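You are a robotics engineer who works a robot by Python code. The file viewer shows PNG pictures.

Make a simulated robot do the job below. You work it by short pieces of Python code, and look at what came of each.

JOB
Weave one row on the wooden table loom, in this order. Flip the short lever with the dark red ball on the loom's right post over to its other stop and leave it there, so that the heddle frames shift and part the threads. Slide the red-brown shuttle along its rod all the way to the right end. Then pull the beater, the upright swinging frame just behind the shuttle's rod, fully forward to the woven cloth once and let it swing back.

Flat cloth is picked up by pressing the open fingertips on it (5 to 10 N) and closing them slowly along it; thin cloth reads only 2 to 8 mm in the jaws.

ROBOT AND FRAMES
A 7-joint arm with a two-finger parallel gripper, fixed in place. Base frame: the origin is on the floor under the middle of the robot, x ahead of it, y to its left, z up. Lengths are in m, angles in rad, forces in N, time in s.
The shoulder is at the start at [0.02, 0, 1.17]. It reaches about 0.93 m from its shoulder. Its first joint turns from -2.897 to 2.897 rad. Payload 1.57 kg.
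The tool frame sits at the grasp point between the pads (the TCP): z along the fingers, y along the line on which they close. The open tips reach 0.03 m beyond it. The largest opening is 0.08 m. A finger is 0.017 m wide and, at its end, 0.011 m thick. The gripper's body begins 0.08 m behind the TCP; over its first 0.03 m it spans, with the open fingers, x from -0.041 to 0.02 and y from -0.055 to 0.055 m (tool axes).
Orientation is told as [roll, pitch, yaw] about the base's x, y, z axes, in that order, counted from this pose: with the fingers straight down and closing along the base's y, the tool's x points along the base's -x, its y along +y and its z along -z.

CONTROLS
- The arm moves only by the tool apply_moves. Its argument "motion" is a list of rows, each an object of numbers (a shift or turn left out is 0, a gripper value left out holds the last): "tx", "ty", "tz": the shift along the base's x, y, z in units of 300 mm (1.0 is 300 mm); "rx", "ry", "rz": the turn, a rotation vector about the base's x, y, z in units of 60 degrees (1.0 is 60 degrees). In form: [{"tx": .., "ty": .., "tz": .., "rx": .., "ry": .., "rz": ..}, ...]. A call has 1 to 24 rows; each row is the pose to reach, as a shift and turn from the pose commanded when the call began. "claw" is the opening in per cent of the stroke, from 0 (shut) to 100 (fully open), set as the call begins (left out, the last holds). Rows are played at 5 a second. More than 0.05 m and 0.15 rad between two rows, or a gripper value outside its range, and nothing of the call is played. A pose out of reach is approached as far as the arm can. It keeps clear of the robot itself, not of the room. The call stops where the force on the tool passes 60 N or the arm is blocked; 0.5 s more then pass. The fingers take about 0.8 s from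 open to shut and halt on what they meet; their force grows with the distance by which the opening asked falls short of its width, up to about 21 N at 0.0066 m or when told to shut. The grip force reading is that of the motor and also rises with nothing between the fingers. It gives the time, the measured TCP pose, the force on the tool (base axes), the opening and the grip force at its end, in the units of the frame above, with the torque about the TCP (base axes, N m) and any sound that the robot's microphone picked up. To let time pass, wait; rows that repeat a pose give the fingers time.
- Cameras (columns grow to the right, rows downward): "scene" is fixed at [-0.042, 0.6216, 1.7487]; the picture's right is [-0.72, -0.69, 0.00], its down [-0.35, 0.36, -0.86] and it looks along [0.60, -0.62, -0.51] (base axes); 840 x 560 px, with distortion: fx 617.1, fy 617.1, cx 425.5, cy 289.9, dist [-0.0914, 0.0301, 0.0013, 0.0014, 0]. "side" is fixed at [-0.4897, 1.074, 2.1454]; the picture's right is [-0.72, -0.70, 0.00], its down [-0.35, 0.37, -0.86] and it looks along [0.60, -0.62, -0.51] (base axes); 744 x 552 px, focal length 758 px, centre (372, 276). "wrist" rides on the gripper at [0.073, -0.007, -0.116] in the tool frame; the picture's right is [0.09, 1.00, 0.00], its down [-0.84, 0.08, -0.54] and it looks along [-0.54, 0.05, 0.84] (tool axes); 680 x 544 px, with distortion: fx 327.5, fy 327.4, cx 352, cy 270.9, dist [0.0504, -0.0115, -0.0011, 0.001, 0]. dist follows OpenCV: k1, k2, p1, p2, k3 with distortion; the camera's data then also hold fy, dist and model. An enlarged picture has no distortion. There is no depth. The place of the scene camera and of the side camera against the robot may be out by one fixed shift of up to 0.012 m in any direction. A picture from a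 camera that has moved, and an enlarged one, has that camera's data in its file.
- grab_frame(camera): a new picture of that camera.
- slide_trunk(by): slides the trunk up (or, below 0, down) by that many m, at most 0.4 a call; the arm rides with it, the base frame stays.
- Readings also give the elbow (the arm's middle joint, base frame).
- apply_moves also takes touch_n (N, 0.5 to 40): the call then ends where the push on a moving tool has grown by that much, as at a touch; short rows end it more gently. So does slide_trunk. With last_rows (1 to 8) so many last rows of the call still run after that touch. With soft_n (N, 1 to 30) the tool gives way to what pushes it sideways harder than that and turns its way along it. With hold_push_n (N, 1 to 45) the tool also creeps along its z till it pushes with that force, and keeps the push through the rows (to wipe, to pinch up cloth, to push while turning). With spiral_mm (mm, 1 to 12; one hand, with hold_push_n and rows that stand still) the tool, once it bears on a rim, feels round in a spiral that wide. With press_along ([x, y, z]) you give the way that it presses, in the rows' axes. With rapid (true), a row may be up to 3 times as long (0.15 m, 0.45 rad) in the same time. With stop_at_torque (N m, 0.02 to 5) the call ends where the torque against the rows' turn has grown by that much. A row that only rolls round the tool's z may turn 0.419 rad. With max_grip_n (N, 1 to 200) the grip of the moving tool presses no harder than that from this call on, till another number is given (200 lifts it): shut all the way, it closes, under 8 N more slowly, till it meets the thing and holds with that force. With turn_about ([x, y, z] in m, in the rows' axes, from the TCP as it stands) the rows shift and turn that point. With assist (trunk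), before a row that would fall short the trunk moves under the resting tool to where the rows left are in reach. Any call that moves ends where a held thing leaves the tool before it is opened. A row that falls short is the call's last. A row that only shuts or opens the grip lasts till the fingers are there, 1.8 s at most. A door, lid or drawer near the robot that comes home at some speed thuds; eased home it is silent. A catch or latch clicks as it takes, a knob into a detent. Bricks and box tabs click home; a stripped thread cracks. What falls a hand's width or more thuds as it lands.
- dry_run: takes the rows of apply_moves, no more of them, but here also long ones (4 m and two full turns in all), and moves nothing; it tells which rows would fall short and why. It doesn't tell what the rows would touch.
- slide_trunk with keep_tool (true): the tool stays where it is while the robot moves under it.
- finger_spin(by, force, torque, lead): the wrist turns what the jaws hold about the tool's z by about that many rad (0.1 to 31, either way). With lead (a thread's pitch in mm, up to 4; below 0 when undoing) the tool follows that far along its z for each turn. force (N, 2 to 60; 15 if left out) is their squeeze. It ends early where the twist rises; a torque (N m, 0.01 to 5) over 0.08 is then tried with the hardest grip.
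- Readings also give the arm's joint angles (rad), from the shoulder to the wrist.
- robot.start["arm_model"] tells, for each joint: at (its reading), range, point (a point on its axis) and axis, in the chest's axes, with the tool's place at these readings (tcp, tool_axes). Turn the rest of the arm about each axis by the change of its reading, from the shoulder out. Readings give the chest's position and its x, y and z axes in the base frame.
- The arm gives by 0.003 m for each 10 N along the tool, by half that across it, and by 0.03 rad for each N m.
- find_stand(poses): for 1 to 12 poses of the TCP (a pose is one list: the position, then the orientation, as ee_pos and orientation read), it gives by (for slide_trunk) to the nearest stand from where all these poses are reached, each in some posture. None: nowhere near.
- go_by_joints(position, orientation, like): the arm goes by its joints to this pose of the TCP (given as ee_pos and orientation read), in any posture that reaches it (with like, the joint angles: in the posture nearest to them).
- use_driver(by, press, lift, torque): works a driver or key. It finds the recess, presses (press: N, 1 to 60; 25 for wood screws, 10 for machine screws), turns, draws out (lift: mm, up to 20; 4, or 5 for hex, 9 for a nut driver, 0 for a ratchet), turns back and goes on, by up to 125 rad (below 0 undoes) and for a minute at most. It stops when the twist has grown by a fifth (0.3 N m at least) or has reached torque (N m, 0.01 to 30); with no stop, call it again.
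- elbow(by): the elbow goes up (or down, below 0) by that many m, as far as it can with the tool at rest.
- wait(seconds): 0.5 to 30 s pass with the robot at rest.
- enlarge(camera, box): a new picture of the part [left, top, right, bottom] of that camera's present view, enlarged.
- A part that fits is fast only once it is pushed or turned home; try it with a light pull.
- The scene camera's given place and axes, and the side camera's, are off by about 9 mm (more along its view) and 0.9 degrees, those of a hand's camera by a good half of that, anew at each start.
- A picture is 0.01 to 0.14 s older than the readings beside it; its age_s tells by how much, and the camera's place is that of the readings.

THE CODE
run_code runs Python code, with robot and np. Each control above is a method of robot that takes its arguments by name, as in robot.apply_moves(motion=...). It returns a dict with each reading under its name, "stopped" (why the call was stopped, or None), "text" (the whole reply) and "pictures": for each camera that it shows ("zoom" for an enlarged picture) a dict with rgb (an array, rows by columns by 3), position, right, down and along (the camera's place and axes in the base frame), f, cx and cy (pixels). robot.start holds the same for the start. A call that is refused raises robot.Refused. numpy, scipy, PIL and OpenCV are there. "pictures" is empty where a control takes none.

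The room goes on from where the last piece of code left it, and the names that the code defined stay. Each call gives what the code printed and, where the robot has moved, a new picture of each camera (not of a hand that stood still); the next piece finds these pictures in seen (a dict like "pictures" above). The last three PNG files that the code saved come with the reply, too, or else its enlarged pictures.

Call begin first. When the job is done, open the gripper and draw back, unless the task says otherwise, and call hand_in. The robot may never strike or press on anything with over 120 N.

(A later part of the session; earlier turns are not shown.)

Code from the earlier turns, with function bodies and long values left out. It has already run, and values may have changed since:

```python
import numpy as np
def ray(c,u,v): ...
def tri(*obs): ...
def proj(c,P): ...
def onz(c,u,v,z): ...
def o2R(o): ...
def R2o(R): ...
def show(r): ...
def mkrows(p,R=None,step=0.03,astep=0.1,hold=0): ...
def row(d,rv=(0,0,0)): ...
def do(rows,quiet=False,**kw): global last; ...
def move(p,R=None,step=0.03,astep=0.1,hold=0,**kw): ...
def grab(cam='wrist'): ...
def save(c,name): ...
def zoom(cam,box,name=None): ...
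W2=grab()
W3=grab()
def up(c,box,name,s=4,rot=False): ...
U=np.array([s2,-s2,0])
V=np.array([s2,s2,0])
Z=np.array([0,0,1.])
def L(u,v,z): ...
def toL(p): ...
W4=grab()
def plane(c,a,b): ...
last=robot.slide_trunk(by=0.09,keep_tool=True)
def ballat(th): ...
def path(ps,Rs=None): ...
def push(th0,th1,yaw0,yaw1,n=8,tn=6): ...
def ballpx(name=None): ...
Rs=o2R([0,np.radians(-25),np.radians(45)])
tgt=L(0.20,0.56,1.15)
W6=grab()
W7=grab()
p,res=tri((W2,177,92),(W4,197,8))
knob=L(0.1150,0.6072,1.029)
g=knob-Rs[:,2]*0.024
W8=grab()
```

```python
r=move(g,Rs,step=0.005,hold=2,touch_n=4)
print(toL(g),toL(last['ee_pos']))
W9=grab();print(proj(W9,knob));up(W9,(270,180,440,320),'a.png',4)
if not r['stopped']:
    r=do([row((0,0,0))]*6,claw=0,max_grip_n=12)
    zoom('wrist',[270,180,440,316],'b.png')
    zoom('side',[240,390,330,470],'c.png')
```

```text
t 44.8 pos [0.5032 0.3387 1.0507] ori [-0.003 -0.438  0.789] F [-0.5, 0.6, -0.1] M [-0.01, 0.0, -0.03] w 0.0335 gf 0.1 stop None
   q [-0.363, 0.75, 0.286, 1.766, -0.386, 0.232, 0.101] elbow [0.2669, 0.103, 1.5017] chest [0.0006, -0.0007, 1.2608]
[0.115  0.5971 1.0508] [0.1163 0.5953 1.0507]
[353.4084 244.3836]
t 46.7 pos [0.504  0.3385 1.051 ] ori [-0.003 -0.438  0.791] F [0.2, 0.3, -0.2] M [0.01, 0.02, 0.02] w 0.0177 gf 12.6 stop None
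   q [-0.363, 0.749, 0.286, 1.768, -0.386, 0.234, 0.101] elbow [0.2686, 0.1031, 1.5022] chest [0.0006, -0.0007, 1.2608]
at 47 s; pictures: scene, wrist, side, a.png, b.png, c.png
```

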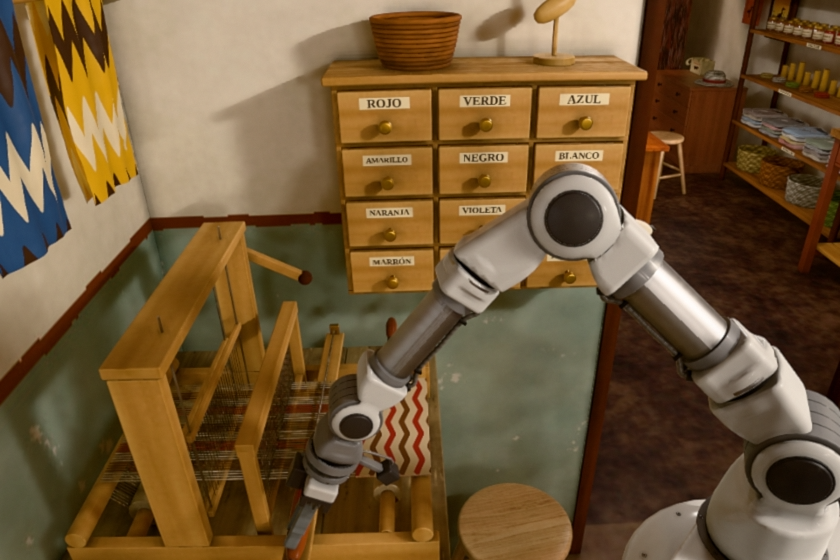

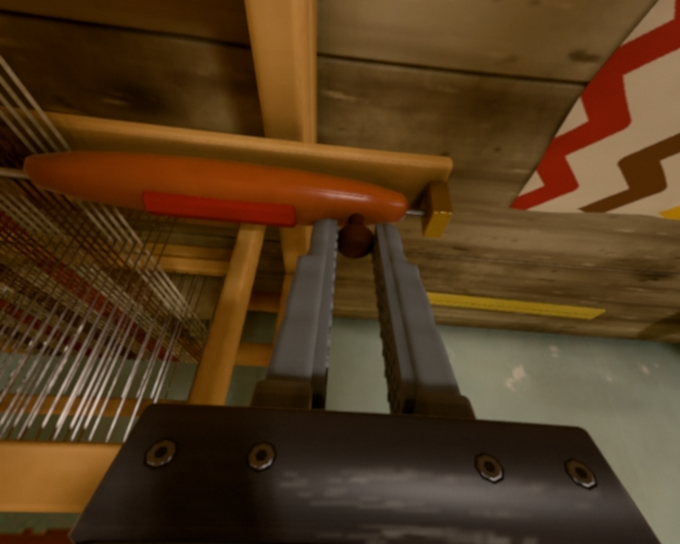

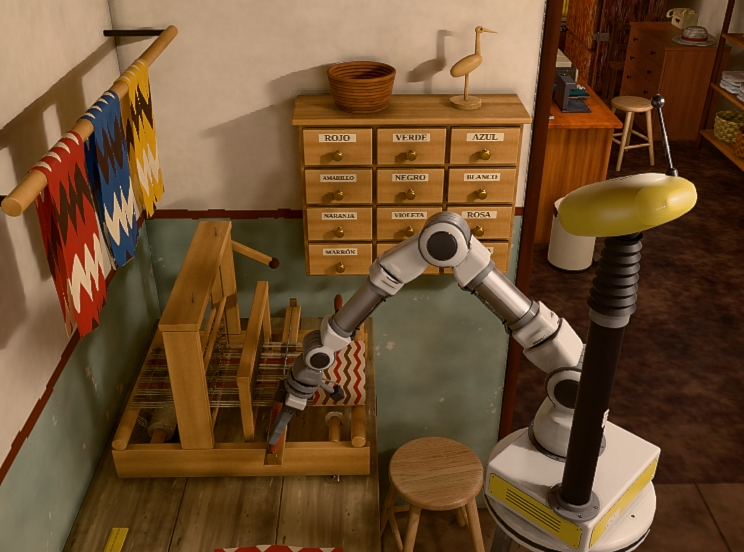

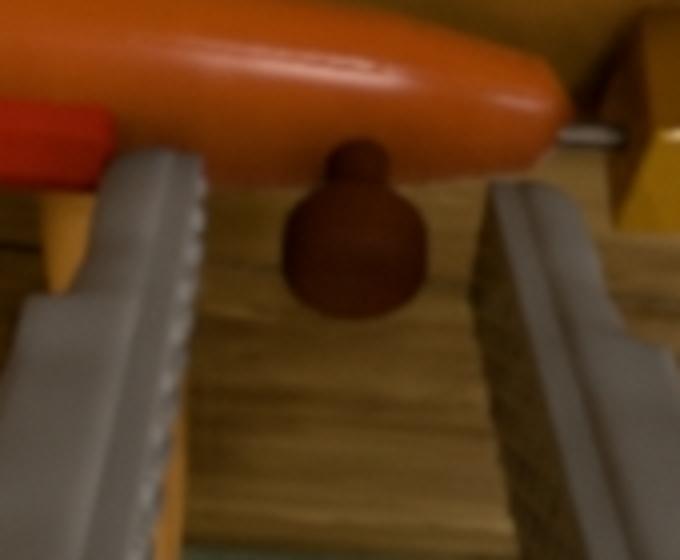

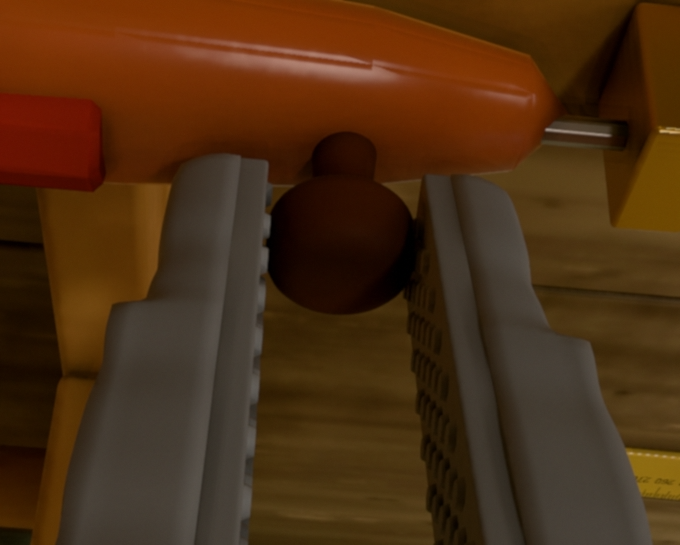

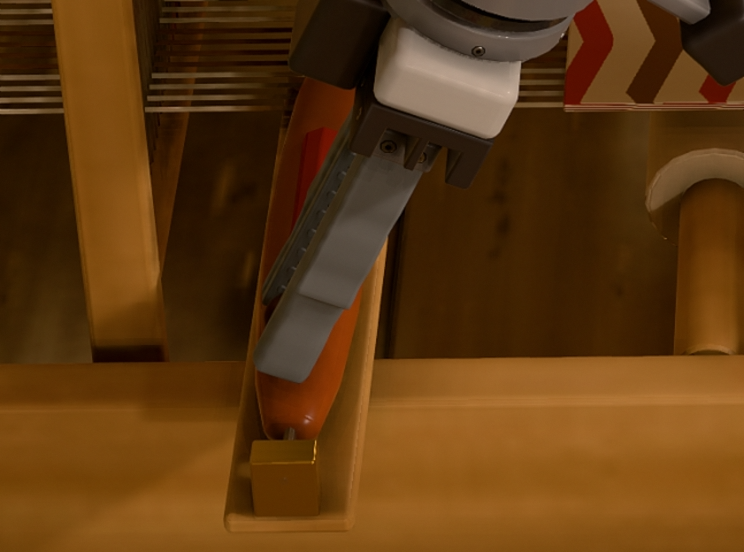

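```python
print(robot.dry_run(motion=mkrows(np.array(last['ee_pos'])+U*0.42,None))['text'])
knob=L(0.1162,0.6065,1.0288)
Rs2=o2R([0,np.radians(-38),np.radians(38)])
r=do([row((0,0,0))]*3,claw=33)
r=move(knob-Rs2[:,2]*0.0235,Rs2,astep=0.04,hold=2,touch_n=4)
r=do([row((0,0,0))]*6,claw=0,max_grip_n=10)
print(robot.dry_run(motion=mkrows(np.array(last['ee_pos'])+U*0.43,None))['text'])
zoom('wrist',[270,180,440,316],'b.png')
```

```text
would fall short: row 14 (row 14: the arm is stretched; short by 0.012 m and 0.0 rad; no clear posture reaches the last pose from here; it does with the tool turned by [-0.332, -0.332, -0.227] rad about the base axes; with assist the robot looks for a place from which the rows are in reach)
t 47.7 pos [0.504  0.3385 1.051 ] ori [-0.003 -0.438  0.791] F [-0.1, -0.1, 0.7] M [0.01, 0.01, 0.02] w 0.0261 gf 0.0 stop None
   q [-0.363, 0.749, 0.286, 1.768, -0.386, 0.234, 0.101] elbow [0.2686, 0.1031, 1.5022] chest [0.0006, -0.0007, 1.2608]
t 49.7 pos [0.4989 0.3374 1.0461] ori [ 0.003 -0.655  0.659] F [-0.3, 0.6, -0.3] M [-0.02, 0.01, -0.03] w 0.0261 gf 0.1 stop None
   q [-0.614, 0.712, -0.019, 1.95, -0.281, -0.182, 0.237] elbow [0.2335, 0.1513, 1.5117] chest [0.0007, -0.0008, 1.2608]
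t 51.7 pos [0.4988 0.3374 1.0461] ori [ 0.003 -0.655  0.659] F [0.2, -0.1, 0.8] M [-0.02, 0.03, 0.01] w 0.0173 gf 10.3 stop None
   q [-0.613, 0.71, -0.017, 1.95, -0.281, -0.182, 0.236] elbow [0.2335, 0.1513, 1.5117] chest [0.0006, -0.0007, 1.2608]
every row is in reach
at 52 s; pictures: scene, wrist, side, b.png
```

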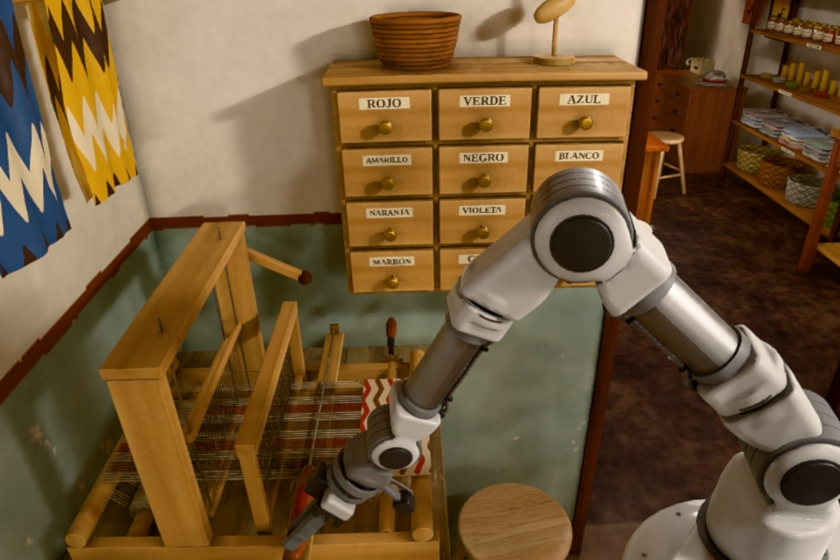

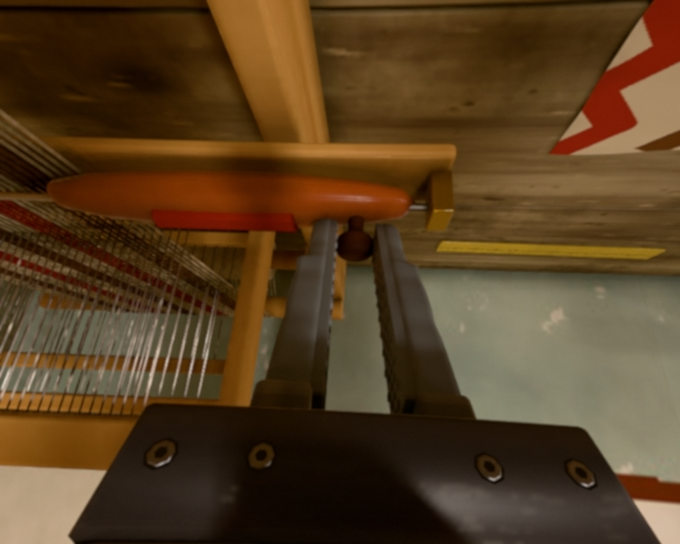

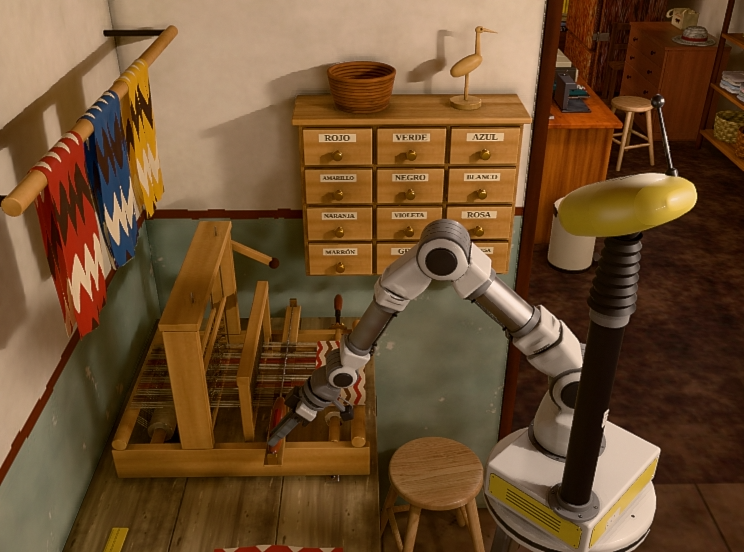

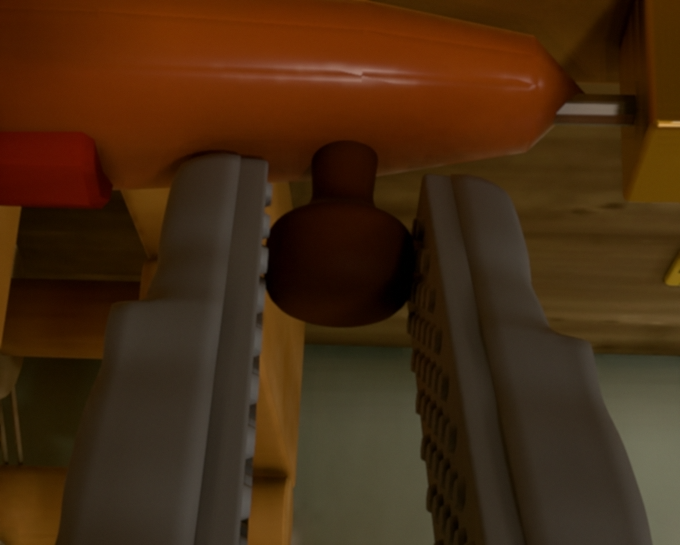

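```python
gs=toL(last['ee_pos']);print(gs)
def slide(u,step=0.008,tn=7):
    r=move(L(u,gs[1]+0.004*(u-gs[0]),gs[2]),Rs2,step=step,hold=1,touch_n=tn)
    print('   L',toL(r['ee_pos']),'F_L',toL(r['wrist_force']))
    return r
r=slide(0.17)
if not r['stopped']: r=slide(0.28)
```

```text
[0.1141 0.5913 1.0461]
t 54.4 pos [0.537  0.2985 1.046 ] ori [-0.002 -0.666  0.667] F [-2.5, -1.5, -0.2] M [-0.01, 0.11, 0.03] w 0.0173 gf 10.5 stop None
   q [-0.407, 0.735, 0.093, 1.904, -0.407, -0.162, 0.213] elbow [0.2639, 0.1074, 1.5068] chest [0.0007, -0.0009, 1.2608]
   L [0.1686 0.5908 1.046 ] F_L [-0.7071 -2.8284 -0.2   ]
t 59.4 pos [0.6174 0.2194 1.0473] ori [-0.005 -0.666  0.665] F [-3.7, -3.4, -0.1] M [-0.04, 0.13, 0.03] w 0.0173 gf 10.5 stop None
   q [0.03, 0.855, 0.408, 1.728, -0.634, 0.002, 0.122] elbow [0.3127, 0.0049, 1.4687] chest [0.0003, -0.0009, 1.2608]
   L [0.2814 0.5917 1.0473] F_L [-0.2121 -5.0205 -0.1   ]
at 59 s; pictures: scene, wrist, side
```

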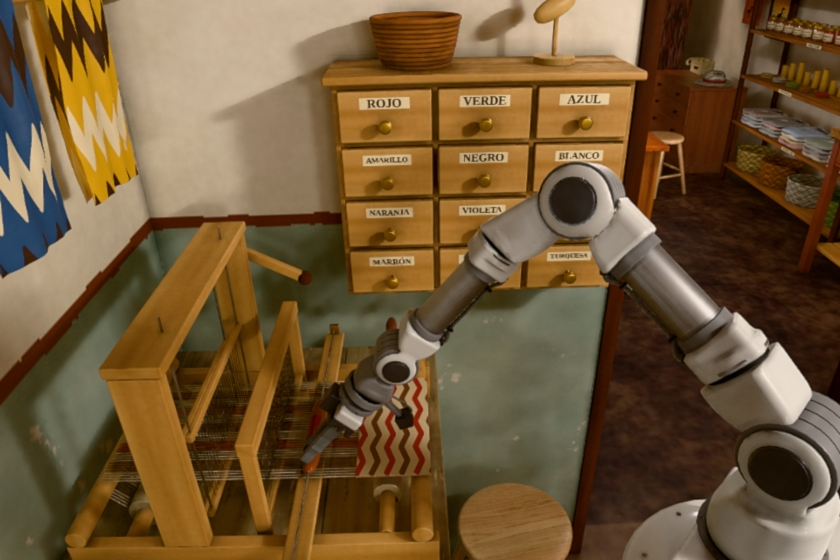

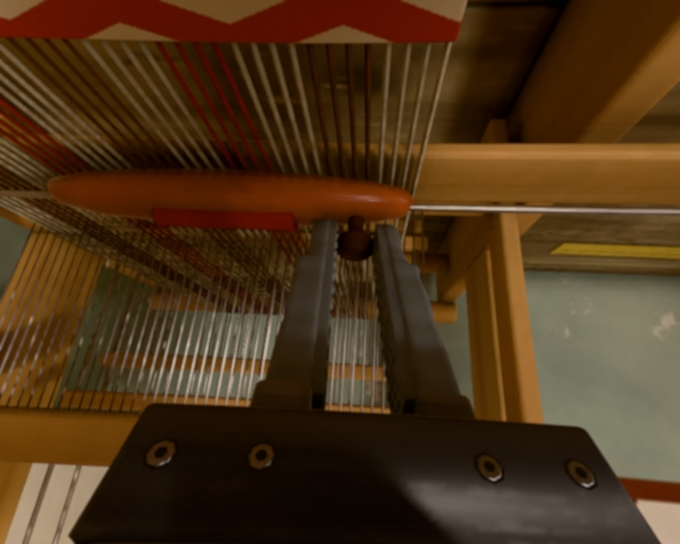

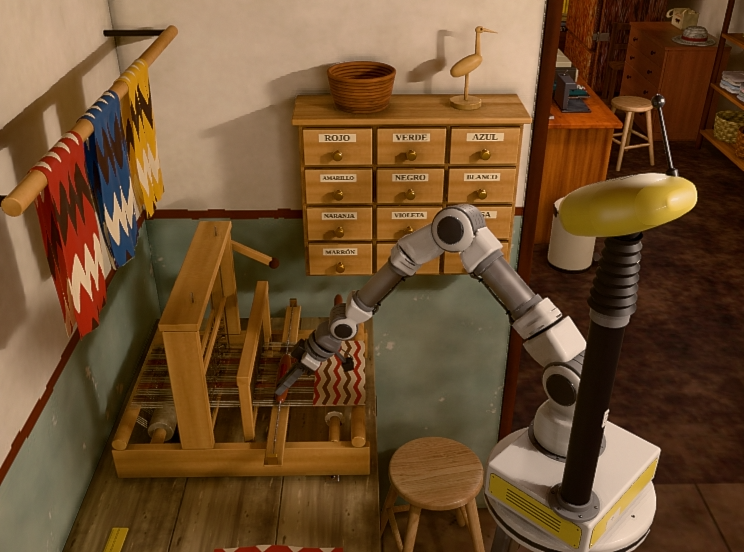

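```python
def rel(d,n,hold=2,**kw):
    rows=[row(np.array(d)*k/n) for k in range(1,n+1)]
    r=do(rows+[rows[-1]]*hold,**kw)
    print('   L',toL(r['ee_pos']),'F_L',toL(r['wrist_force']))
    return r
r=rel(U*0.10-V*0.0014,12,touch_n=7)
if not r['stopped']:
    f=toL(r['wrist_force'])
    r=rel(U*0.09+V*np.clip(f[1]*0.0002,-.001,.001),11,touch_n=7)
```

```text
t 64.0 pos [0.6883 0.1495 1.0456] ori [-0.005 -0.667  0.665] F [-2.0, -1.8, 0.6] M [-0.05, 0.09, 0.0] w 0.0173 gf 10.4 stop None
   q [0.323, 1.052, 0.695, 1.482, -0.705, 0.236, -0.11] elbow [0.3348, -0.0798, 1.4165] chest [0.0005, -0.0008, 1.2608]
   L [0.381  0.5924 1.0456] F_L [-0.1414 -2.687   0.6   ]
t 68.2 pos [0.7519 0.0856 1.0476] ori [-0.005 -0.667  0.667] F [0.6, 0.5, 0.8] M [0.06, 0.01, 0.03] w 0.0173 gf 10.5 stop None
   q [0.433, 1.258, 0.895, 1.164, -0.721, 0.482, -0.36] elbow [0.3507, -0.1197, 1.352] chest [0.0006, -0.0007, 1.2608]
   L [0.4711 0.5922 1.0476] F_L [0.0707 0.7778 0.8   ]
at 68 s; pictures: scene, wrist, side
```

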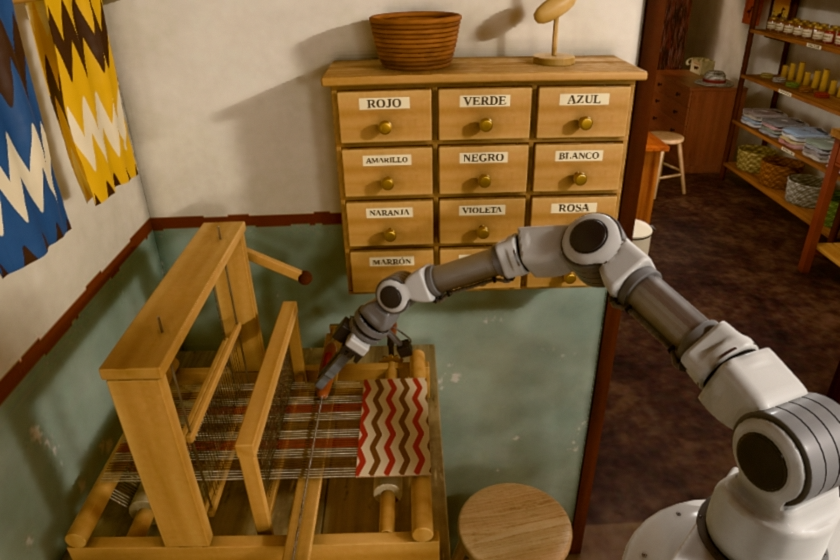

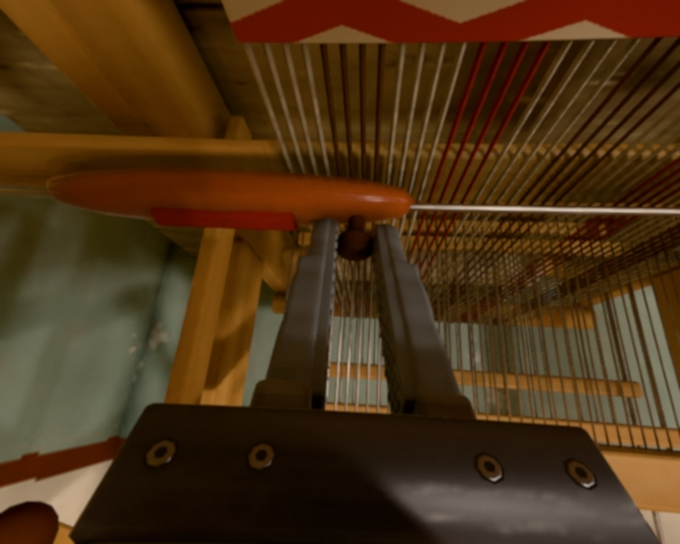

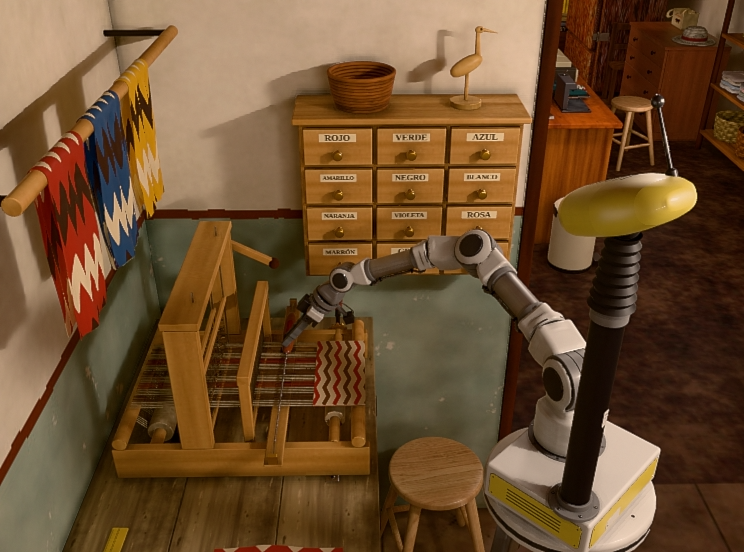

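```python
r=rel(U*0.07,20,touch_n=6)
zoom('scene',[290,300,400,410],'a.png')
zoom('wrist',[0,110,200,270],'b.png')
```

```text
t 71.7 pos [0.7823 0.056  1.0468] ori [ 0.003 -0.67   0.667] F [-0.6, 0.6, 0.6] M [0.01, -0.02, 0.04] w 0.0173 gf 10.3 stop stopped in row 15: the force on the tool changed by as much as was asked; the commanded pose now lies on the row's line, as far along as the tool got
   q [0.422, 1.356, 0.965, 0.949, -0.686, 0.618, -0.513] elbow [0.3561, -0.1212, 1.3184] chest [0.0006, -0.0007, 1.2608]
   L [0.5136 0.5928 1.0468] F_L [-0.8485  0.      0.6   ]
at 72 s; pictures: scene, wrist, side, a.png, b.png
```

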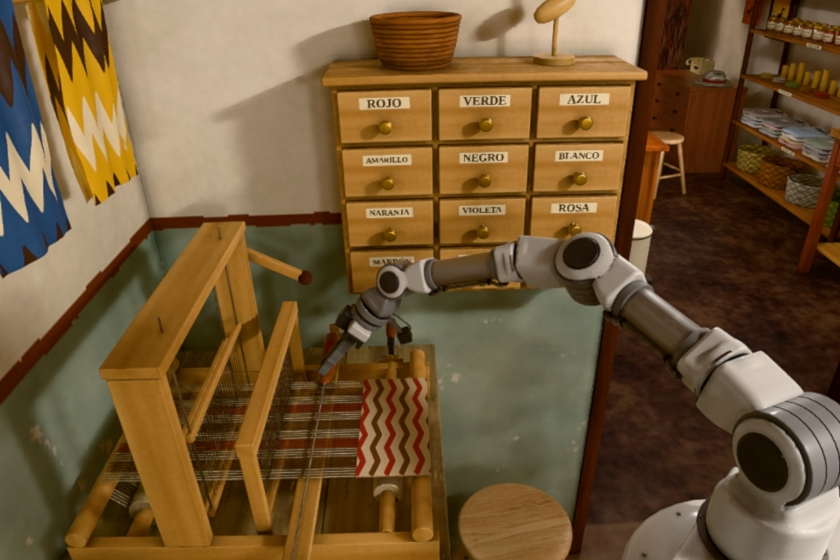

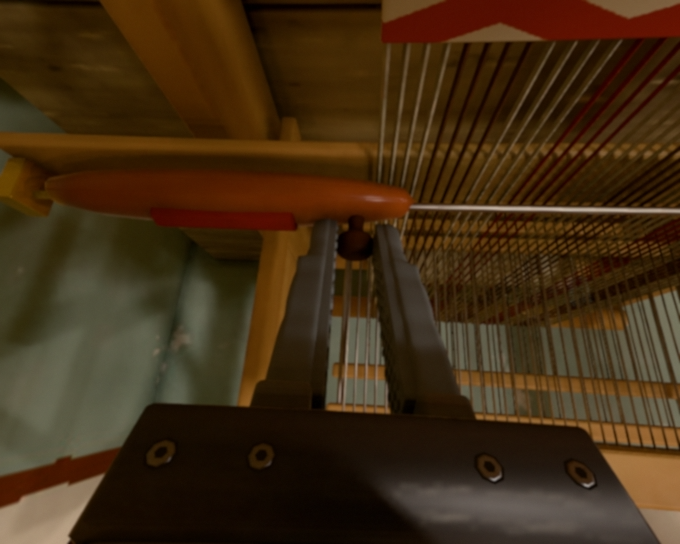

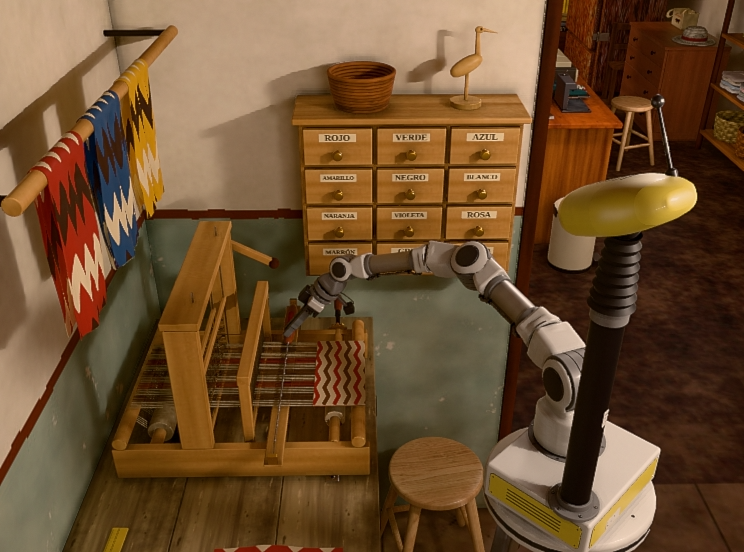

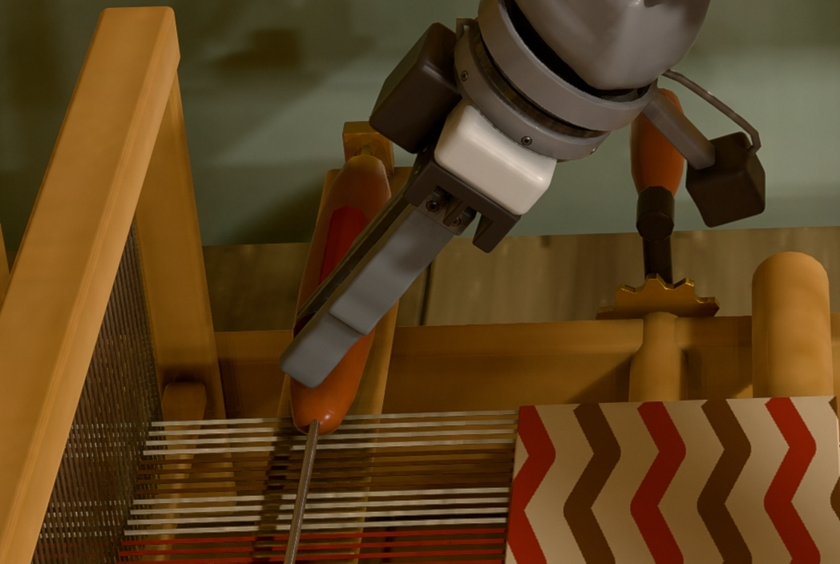

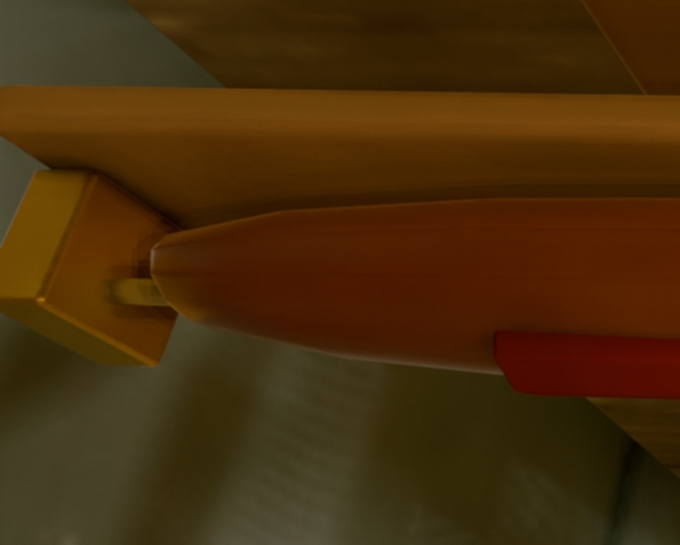

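```python
r=rel(U*0.0015,3,hold=3)
r=do([row((0,0,0))]*2+[row(-U*0.001)]*3,claw=38)
r=rel(-Rs2[:,2]*0.03+Z*0.02,5,hold=1)
r=move(L(0.44,0.56,1.20),Rs2,hold=2,claw=70)
WA=grab()
zoom('scene',[270,290,380,400],'a.png')
```

```text
t 73.0 pos [0.7823 0.056  1.0468] ori [ 0.007 -0.666  0.658] F [-3.6, 2.2, 0.7] M [0.0, -0.02, 0.04] w 0.0173 gf 10.0 stop None
   q [0.421, 1.354, 0.962, 0.949, -0.684, 0.616, -0.506] elbow [0.3561, -0.1212, 1.3184] chest [0.0003, -0.0005, 1.2608]
   L [0.5136 0.5928 1.0468] F_L [-4.1012 -0.9899  0.7   ]
t 74.8 pos [0.7823 0.0561 1.0469] ori [ 0.007 -0.666  0.658] F [-0.5, 0.1, -0.7] M [-0.01, -0.01, 0.0] w 0.0303 gf 0.2 stop None
   q [0.422, 1.353, 0.96, 0.953, -0.686, 0.614, -0.504] elbow [0.3578, -0.1193, 1.3191] chest [0.0006, -0.0007, 1.2608]
t 76.4 pos [0.7675 0.044  1.09  ] ori [ 0.007 -0.666  0.658] F [0.2, 0.5, -2.1] M [-0.01, 0.0, -0.01] w 0.0303 gf 0.1 stop None
   q [0.483, 1.251, 0.97, 1.058, -0.661, 0.63, -0.478] elbow [0.3417, -0.1367, 1.3537] chest [0.0006, -0.0007, 1.2608]
   L [0.5116 0.5738 1.09  ] F_L [-0.2121  0.495  -2.1   ]
t 78.1 pos [0.7061 0.084  1.2006] ori [ 0.    -0.659  0.658] F [0.2, 0.1, -0.4] M [-0.03, -0.01, -0.01] w 0.0562 gf 0.0 stop None
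   q [0.553, 0.944, 1.005, 1.354, -0.62, 0.623, -0.281] elbow [0.2936, -0.134, 1.4566] chest [-0.0004, -0.0003, 1.2606]
at 78 s; pictures: scene, wrist, side, a.png
```

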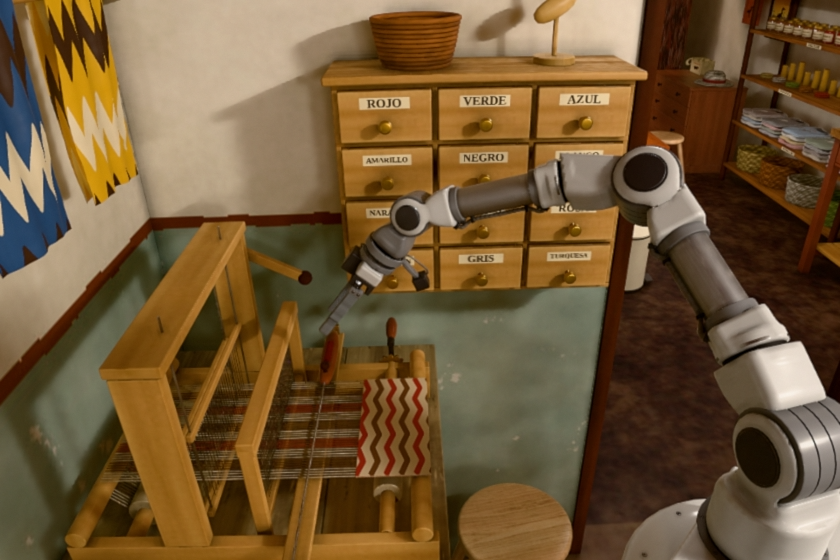

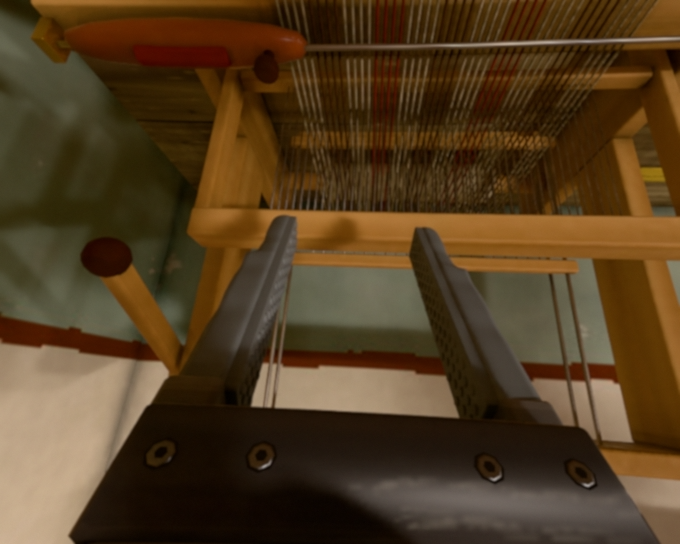

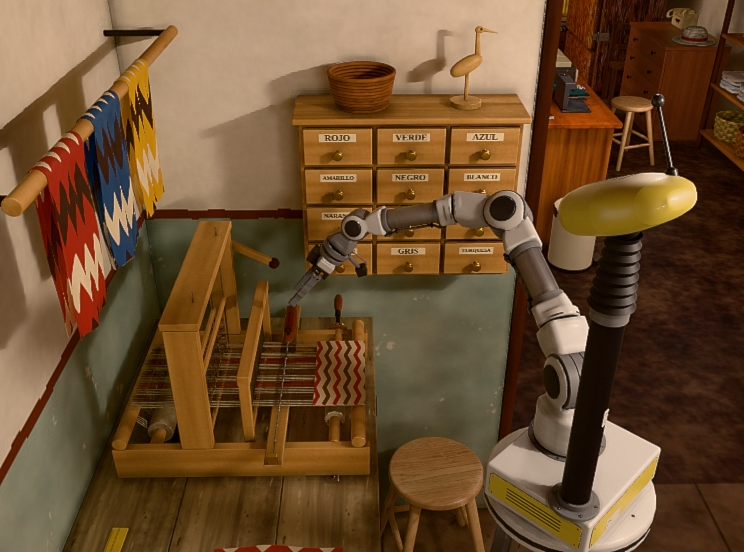

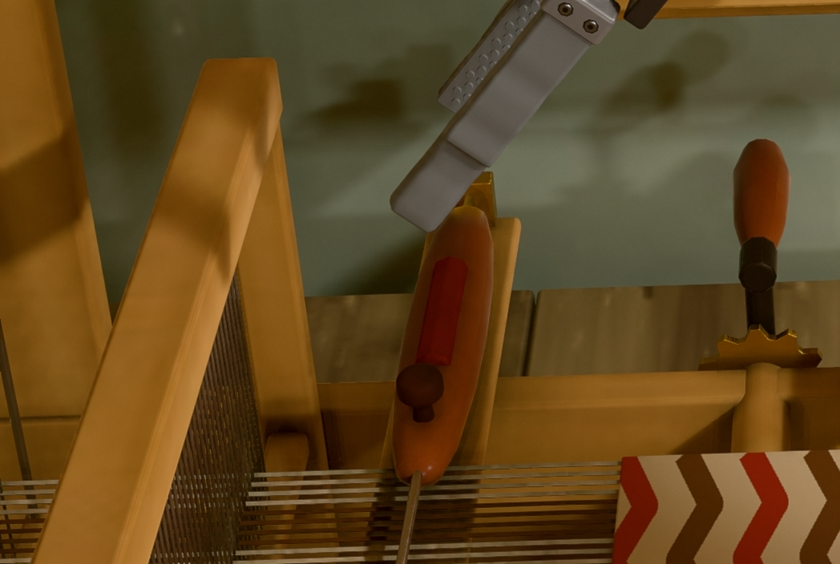

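```python
zA=zoom('wrist',[160,170,285,270],'a.png')
Rb=o2R([0,np.radians(-20),np.radians(45)])
r=move(L(0.28,0.60,1.22),Rb,hold=2,claw=0,max_grip_n=200)
WB=grab()
zoom('side',[215,270,335,470],'b.png')
```

```text
t 79.9 pos [0.6219 0.2247 1.2176] ori [ 0.001 -0.351  0.791] F [0.1, -0.1, 0.9] M [0.03, 0.0, -0.01] w 0.0 gf 14.0 stop None
   q [0.216, 0.829, 0.932, 1.307, -0.623, 0.97, -0.093] elbow [0.2999, -0.0367, 1.4876] chest [-0.0006, 0.0004, 1.26]
at 80 s; pictures: scene, wrist, side, a.png, b.png
```

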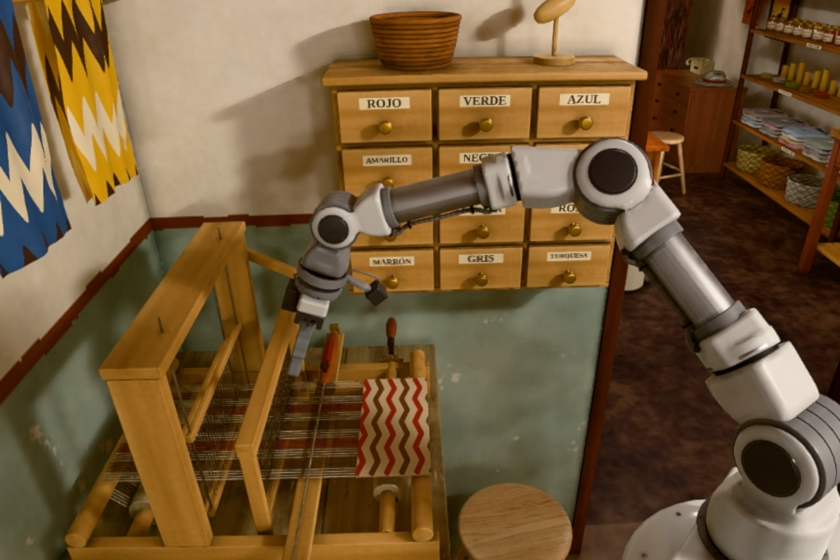

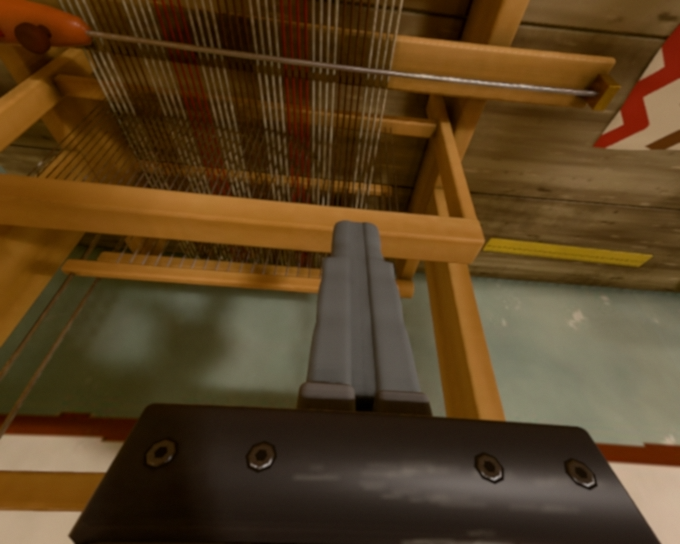

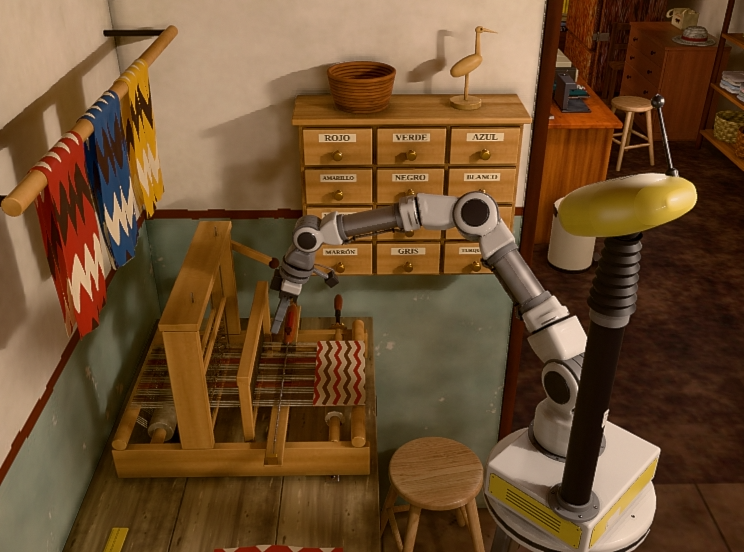

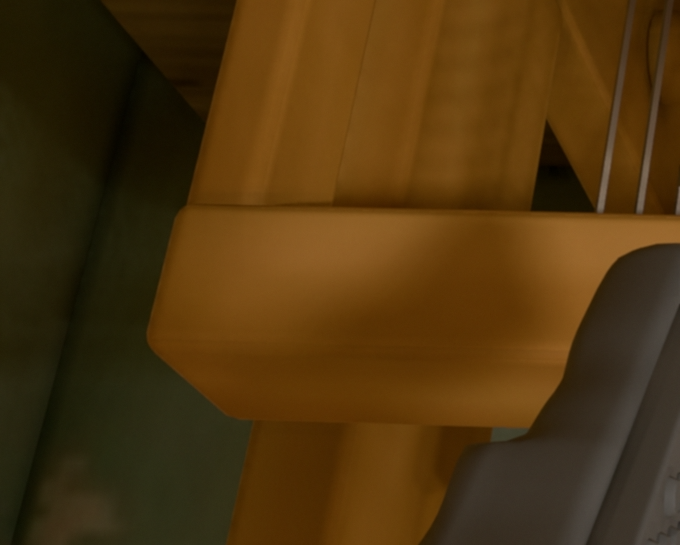

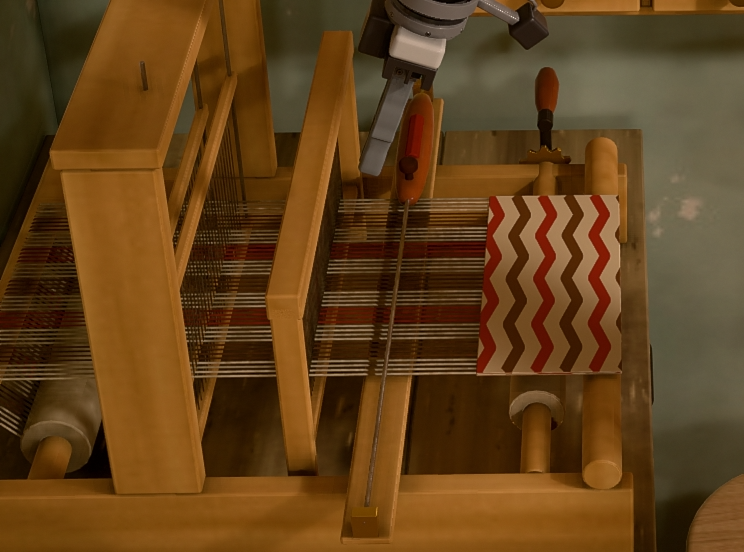

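```python
zB=zoom('wrist',[380,70,540,280],'a.png')
for nm,obs in dict(Rtf=((zA,147,342),(W4,288,121),(W2,242,181)),Rtb=((zA,228,418),(W4,295,139),(W2,246,193)),Rbf=((zA,183,207),(W4,291,106)),
   Ltb=((WB,471,264),(W3,331,187),(W2,505,198)),Ltf=((WB,485,239),(W3,334,171),(W2,507,186)),Lbf=((WB,478,221),(W3,332,159),(W2,504,177))).items():
    p,res=tri(*obs);print(nm,toL(p),res)
def onu(c,px,u):
    o,d=ray(c,*px);return toL(o+d*(u-o@U)/(d@U))
print('upright foot',onu(WB,(428,96),0.20),onu(WB,(443,98),0.184), 'top',onu(WB,(463,217),0.20))
```

```text
Rtf [0.5791 0.6586 1.138 ] [0.0003 0.0008 0.0011]
Rtb [0.5795 0.683  1.1392] [0.0009 0.0018 0.0021]
Rbf [0.5791 0.6593 1.1149] [0.0001 0.0001]
Ltb [0.1796 0.6805 1.1403] [0.0023 0.0004 0.0024]
Ltf [0.1762 0.6661 1.1278] [0.0016 0.0002 0.0017]
Lbf [0.1796 0.6626 1.1125] [0.0014 0.0006 0.002 ]
upright foot [0.2    0.6568 0.928 ] [0.184  0.6562 0.9306] top [0.2    0.6437 1.1291]
at 80 s; pictures: a.png
```

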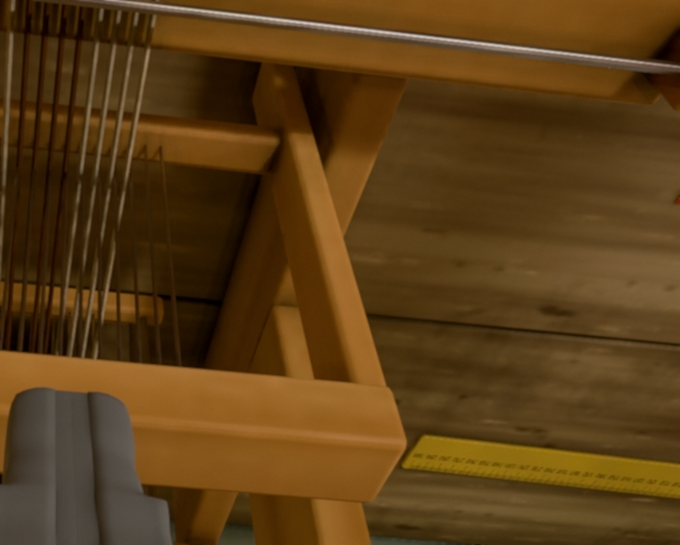

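```python
UB=0.29
hook=L(UB,0.704,1.135)
print(robot.dry_run(motion=mkrows(hook,Rb))['text'])
r=move(hook-Rb[:,2]*0.065,Rb,step=0.02,hold=1)
r=move(hook,Rb,step=0.008,hold=2,touch_n=4)
print(toL(last['ee_pos']))
zoom('scene',[190,250,400,540],'a.png')
```

```text
every row is in reach
t 81.4 pos [0.6854 0.2787 1.1992] ori [-0.006 -0.347  0.784] F [-0.4, 0.1, -0.9] M [0.02, 0.02, -0.04] w 0.0 gf 14.6 stop None
   q [-0.045, 1.058, 0.85, 0.827, -0.667, 1.134, -0.162] elbow [0.3416, 0.0402, 1.4189] chest [-0.0007, 0.0001, 1.26]
t 84.7 pos [0.7039 0.2923 1.1339] ori [ 0.003 -0.349  0.789] F [-0.5, 0.0, -1.1] M [-0.04, 0.01, -0.01] w 0.0 gf 14.5 stop None
   q [-0.108, 1.196, 0.812, 0.717, -0.677, 1.084, -0.202] elbow [0.3587, 0.0622, 1.3685] chest [-0.0006, 0.0003, 1.26]
[0.291  0.7044 1.1339]
at 85 s; pictures: scene, wrist, side, a.png
```

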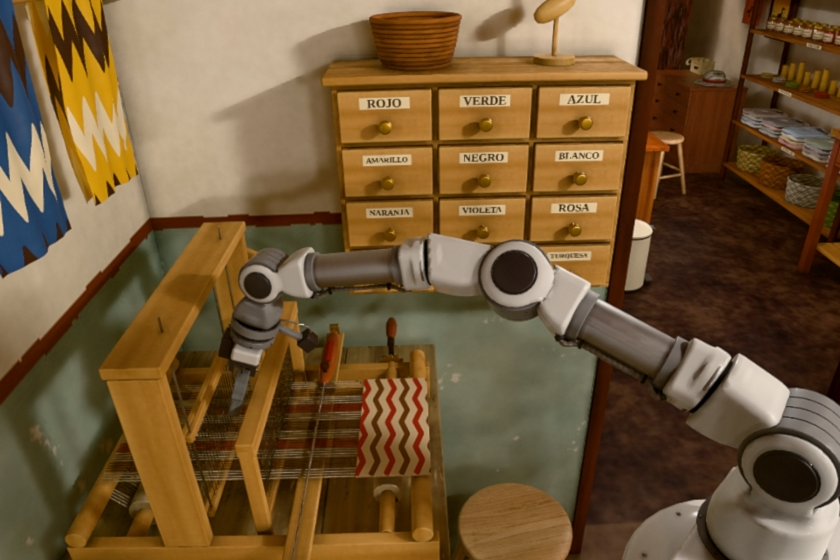

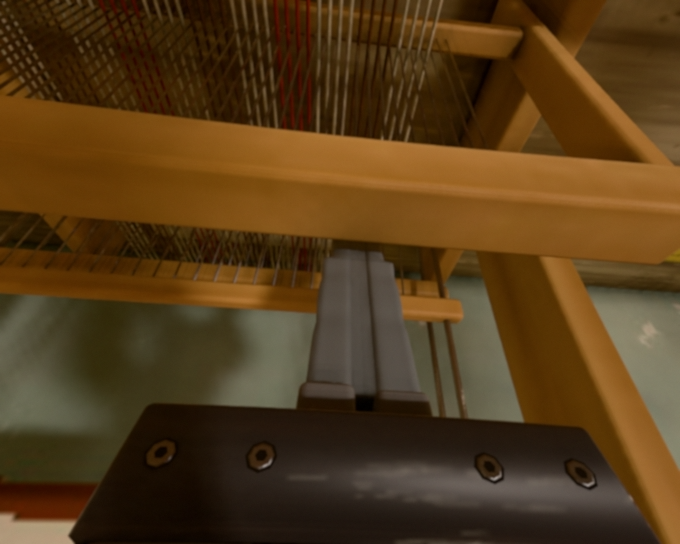

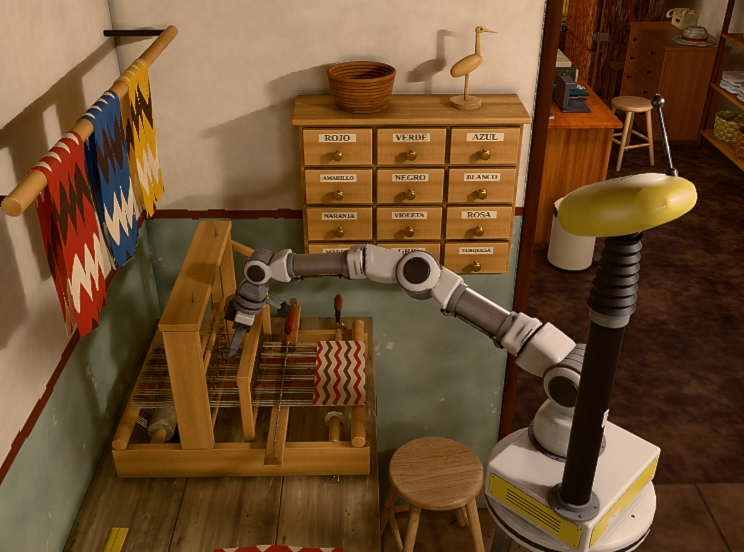

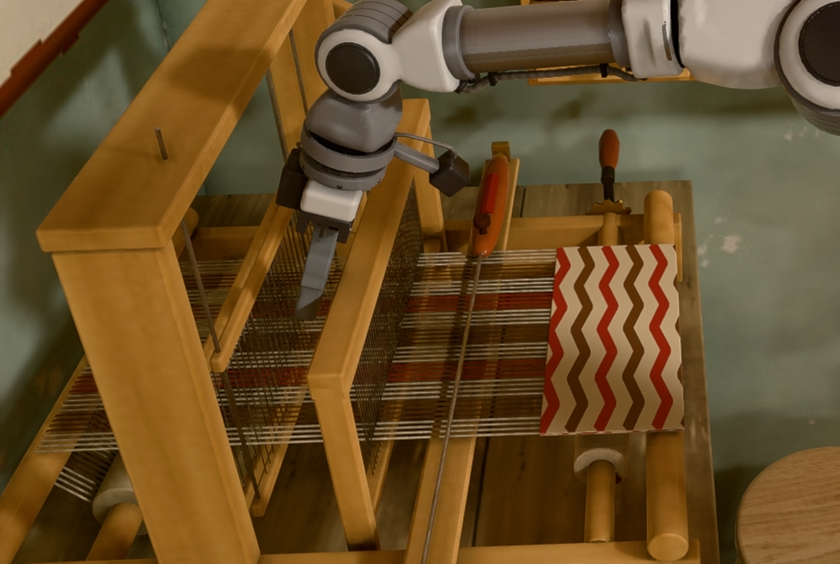

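```python
BV,BZ=0.670,0.92
def bpose(phi):
    a=np.radians(phi);dv,dz=0.024,0.211   # TCP against the pivot when just touching
    p=L(UB,BV+dv*np.cos(a)-dz*np.sin(a),BZ+dv*np.sin(a)+dz*np.cos(a))
    return p,o2R([0,np.radians(-20-0.4*max(phi,0)),np.radians(45)])
def beat(a0,a1,n,tn=8,hold=2):
    P=[bpose(a0+(a1-a0)*k/n) for k in range(1,n+1)]
    rows=path([p for p,_ in P],[R for _,R in P])
    kw={} if tn is None else dict(touch_n=tn)
    r=do(rows+[rows[-1]]*hold,**kw)
    print('   L',toL(r['ee_pos']),'F_L',toL(r['wrist_force']))
    return r
r=beat(-2.5,10,12)
zoom('scene',[190,250,400,540],'a.png')
```

```text
t 87.7 pos [0.6731 0.2614 1.1307] ori [-0.007 -0.421  0.785] F [1.1, 1.5, 0.3] M [-0.06, 0.02, 0.0] w 0.0 gf 14.2 stop None
   q [0.091, 1.038, 0.843, 1.161, -0.719, 0.819, -0.079] elbow [0.3435, -0.0025, 1.4196] chest [-0.0005, 0.0005, 1.2597]
   L [0.2911 0.6608 1.1307] F_L [-0.2828  1.8385  0.3   ]
at 88 s; pictures: scene, wrist, side, a.png
```

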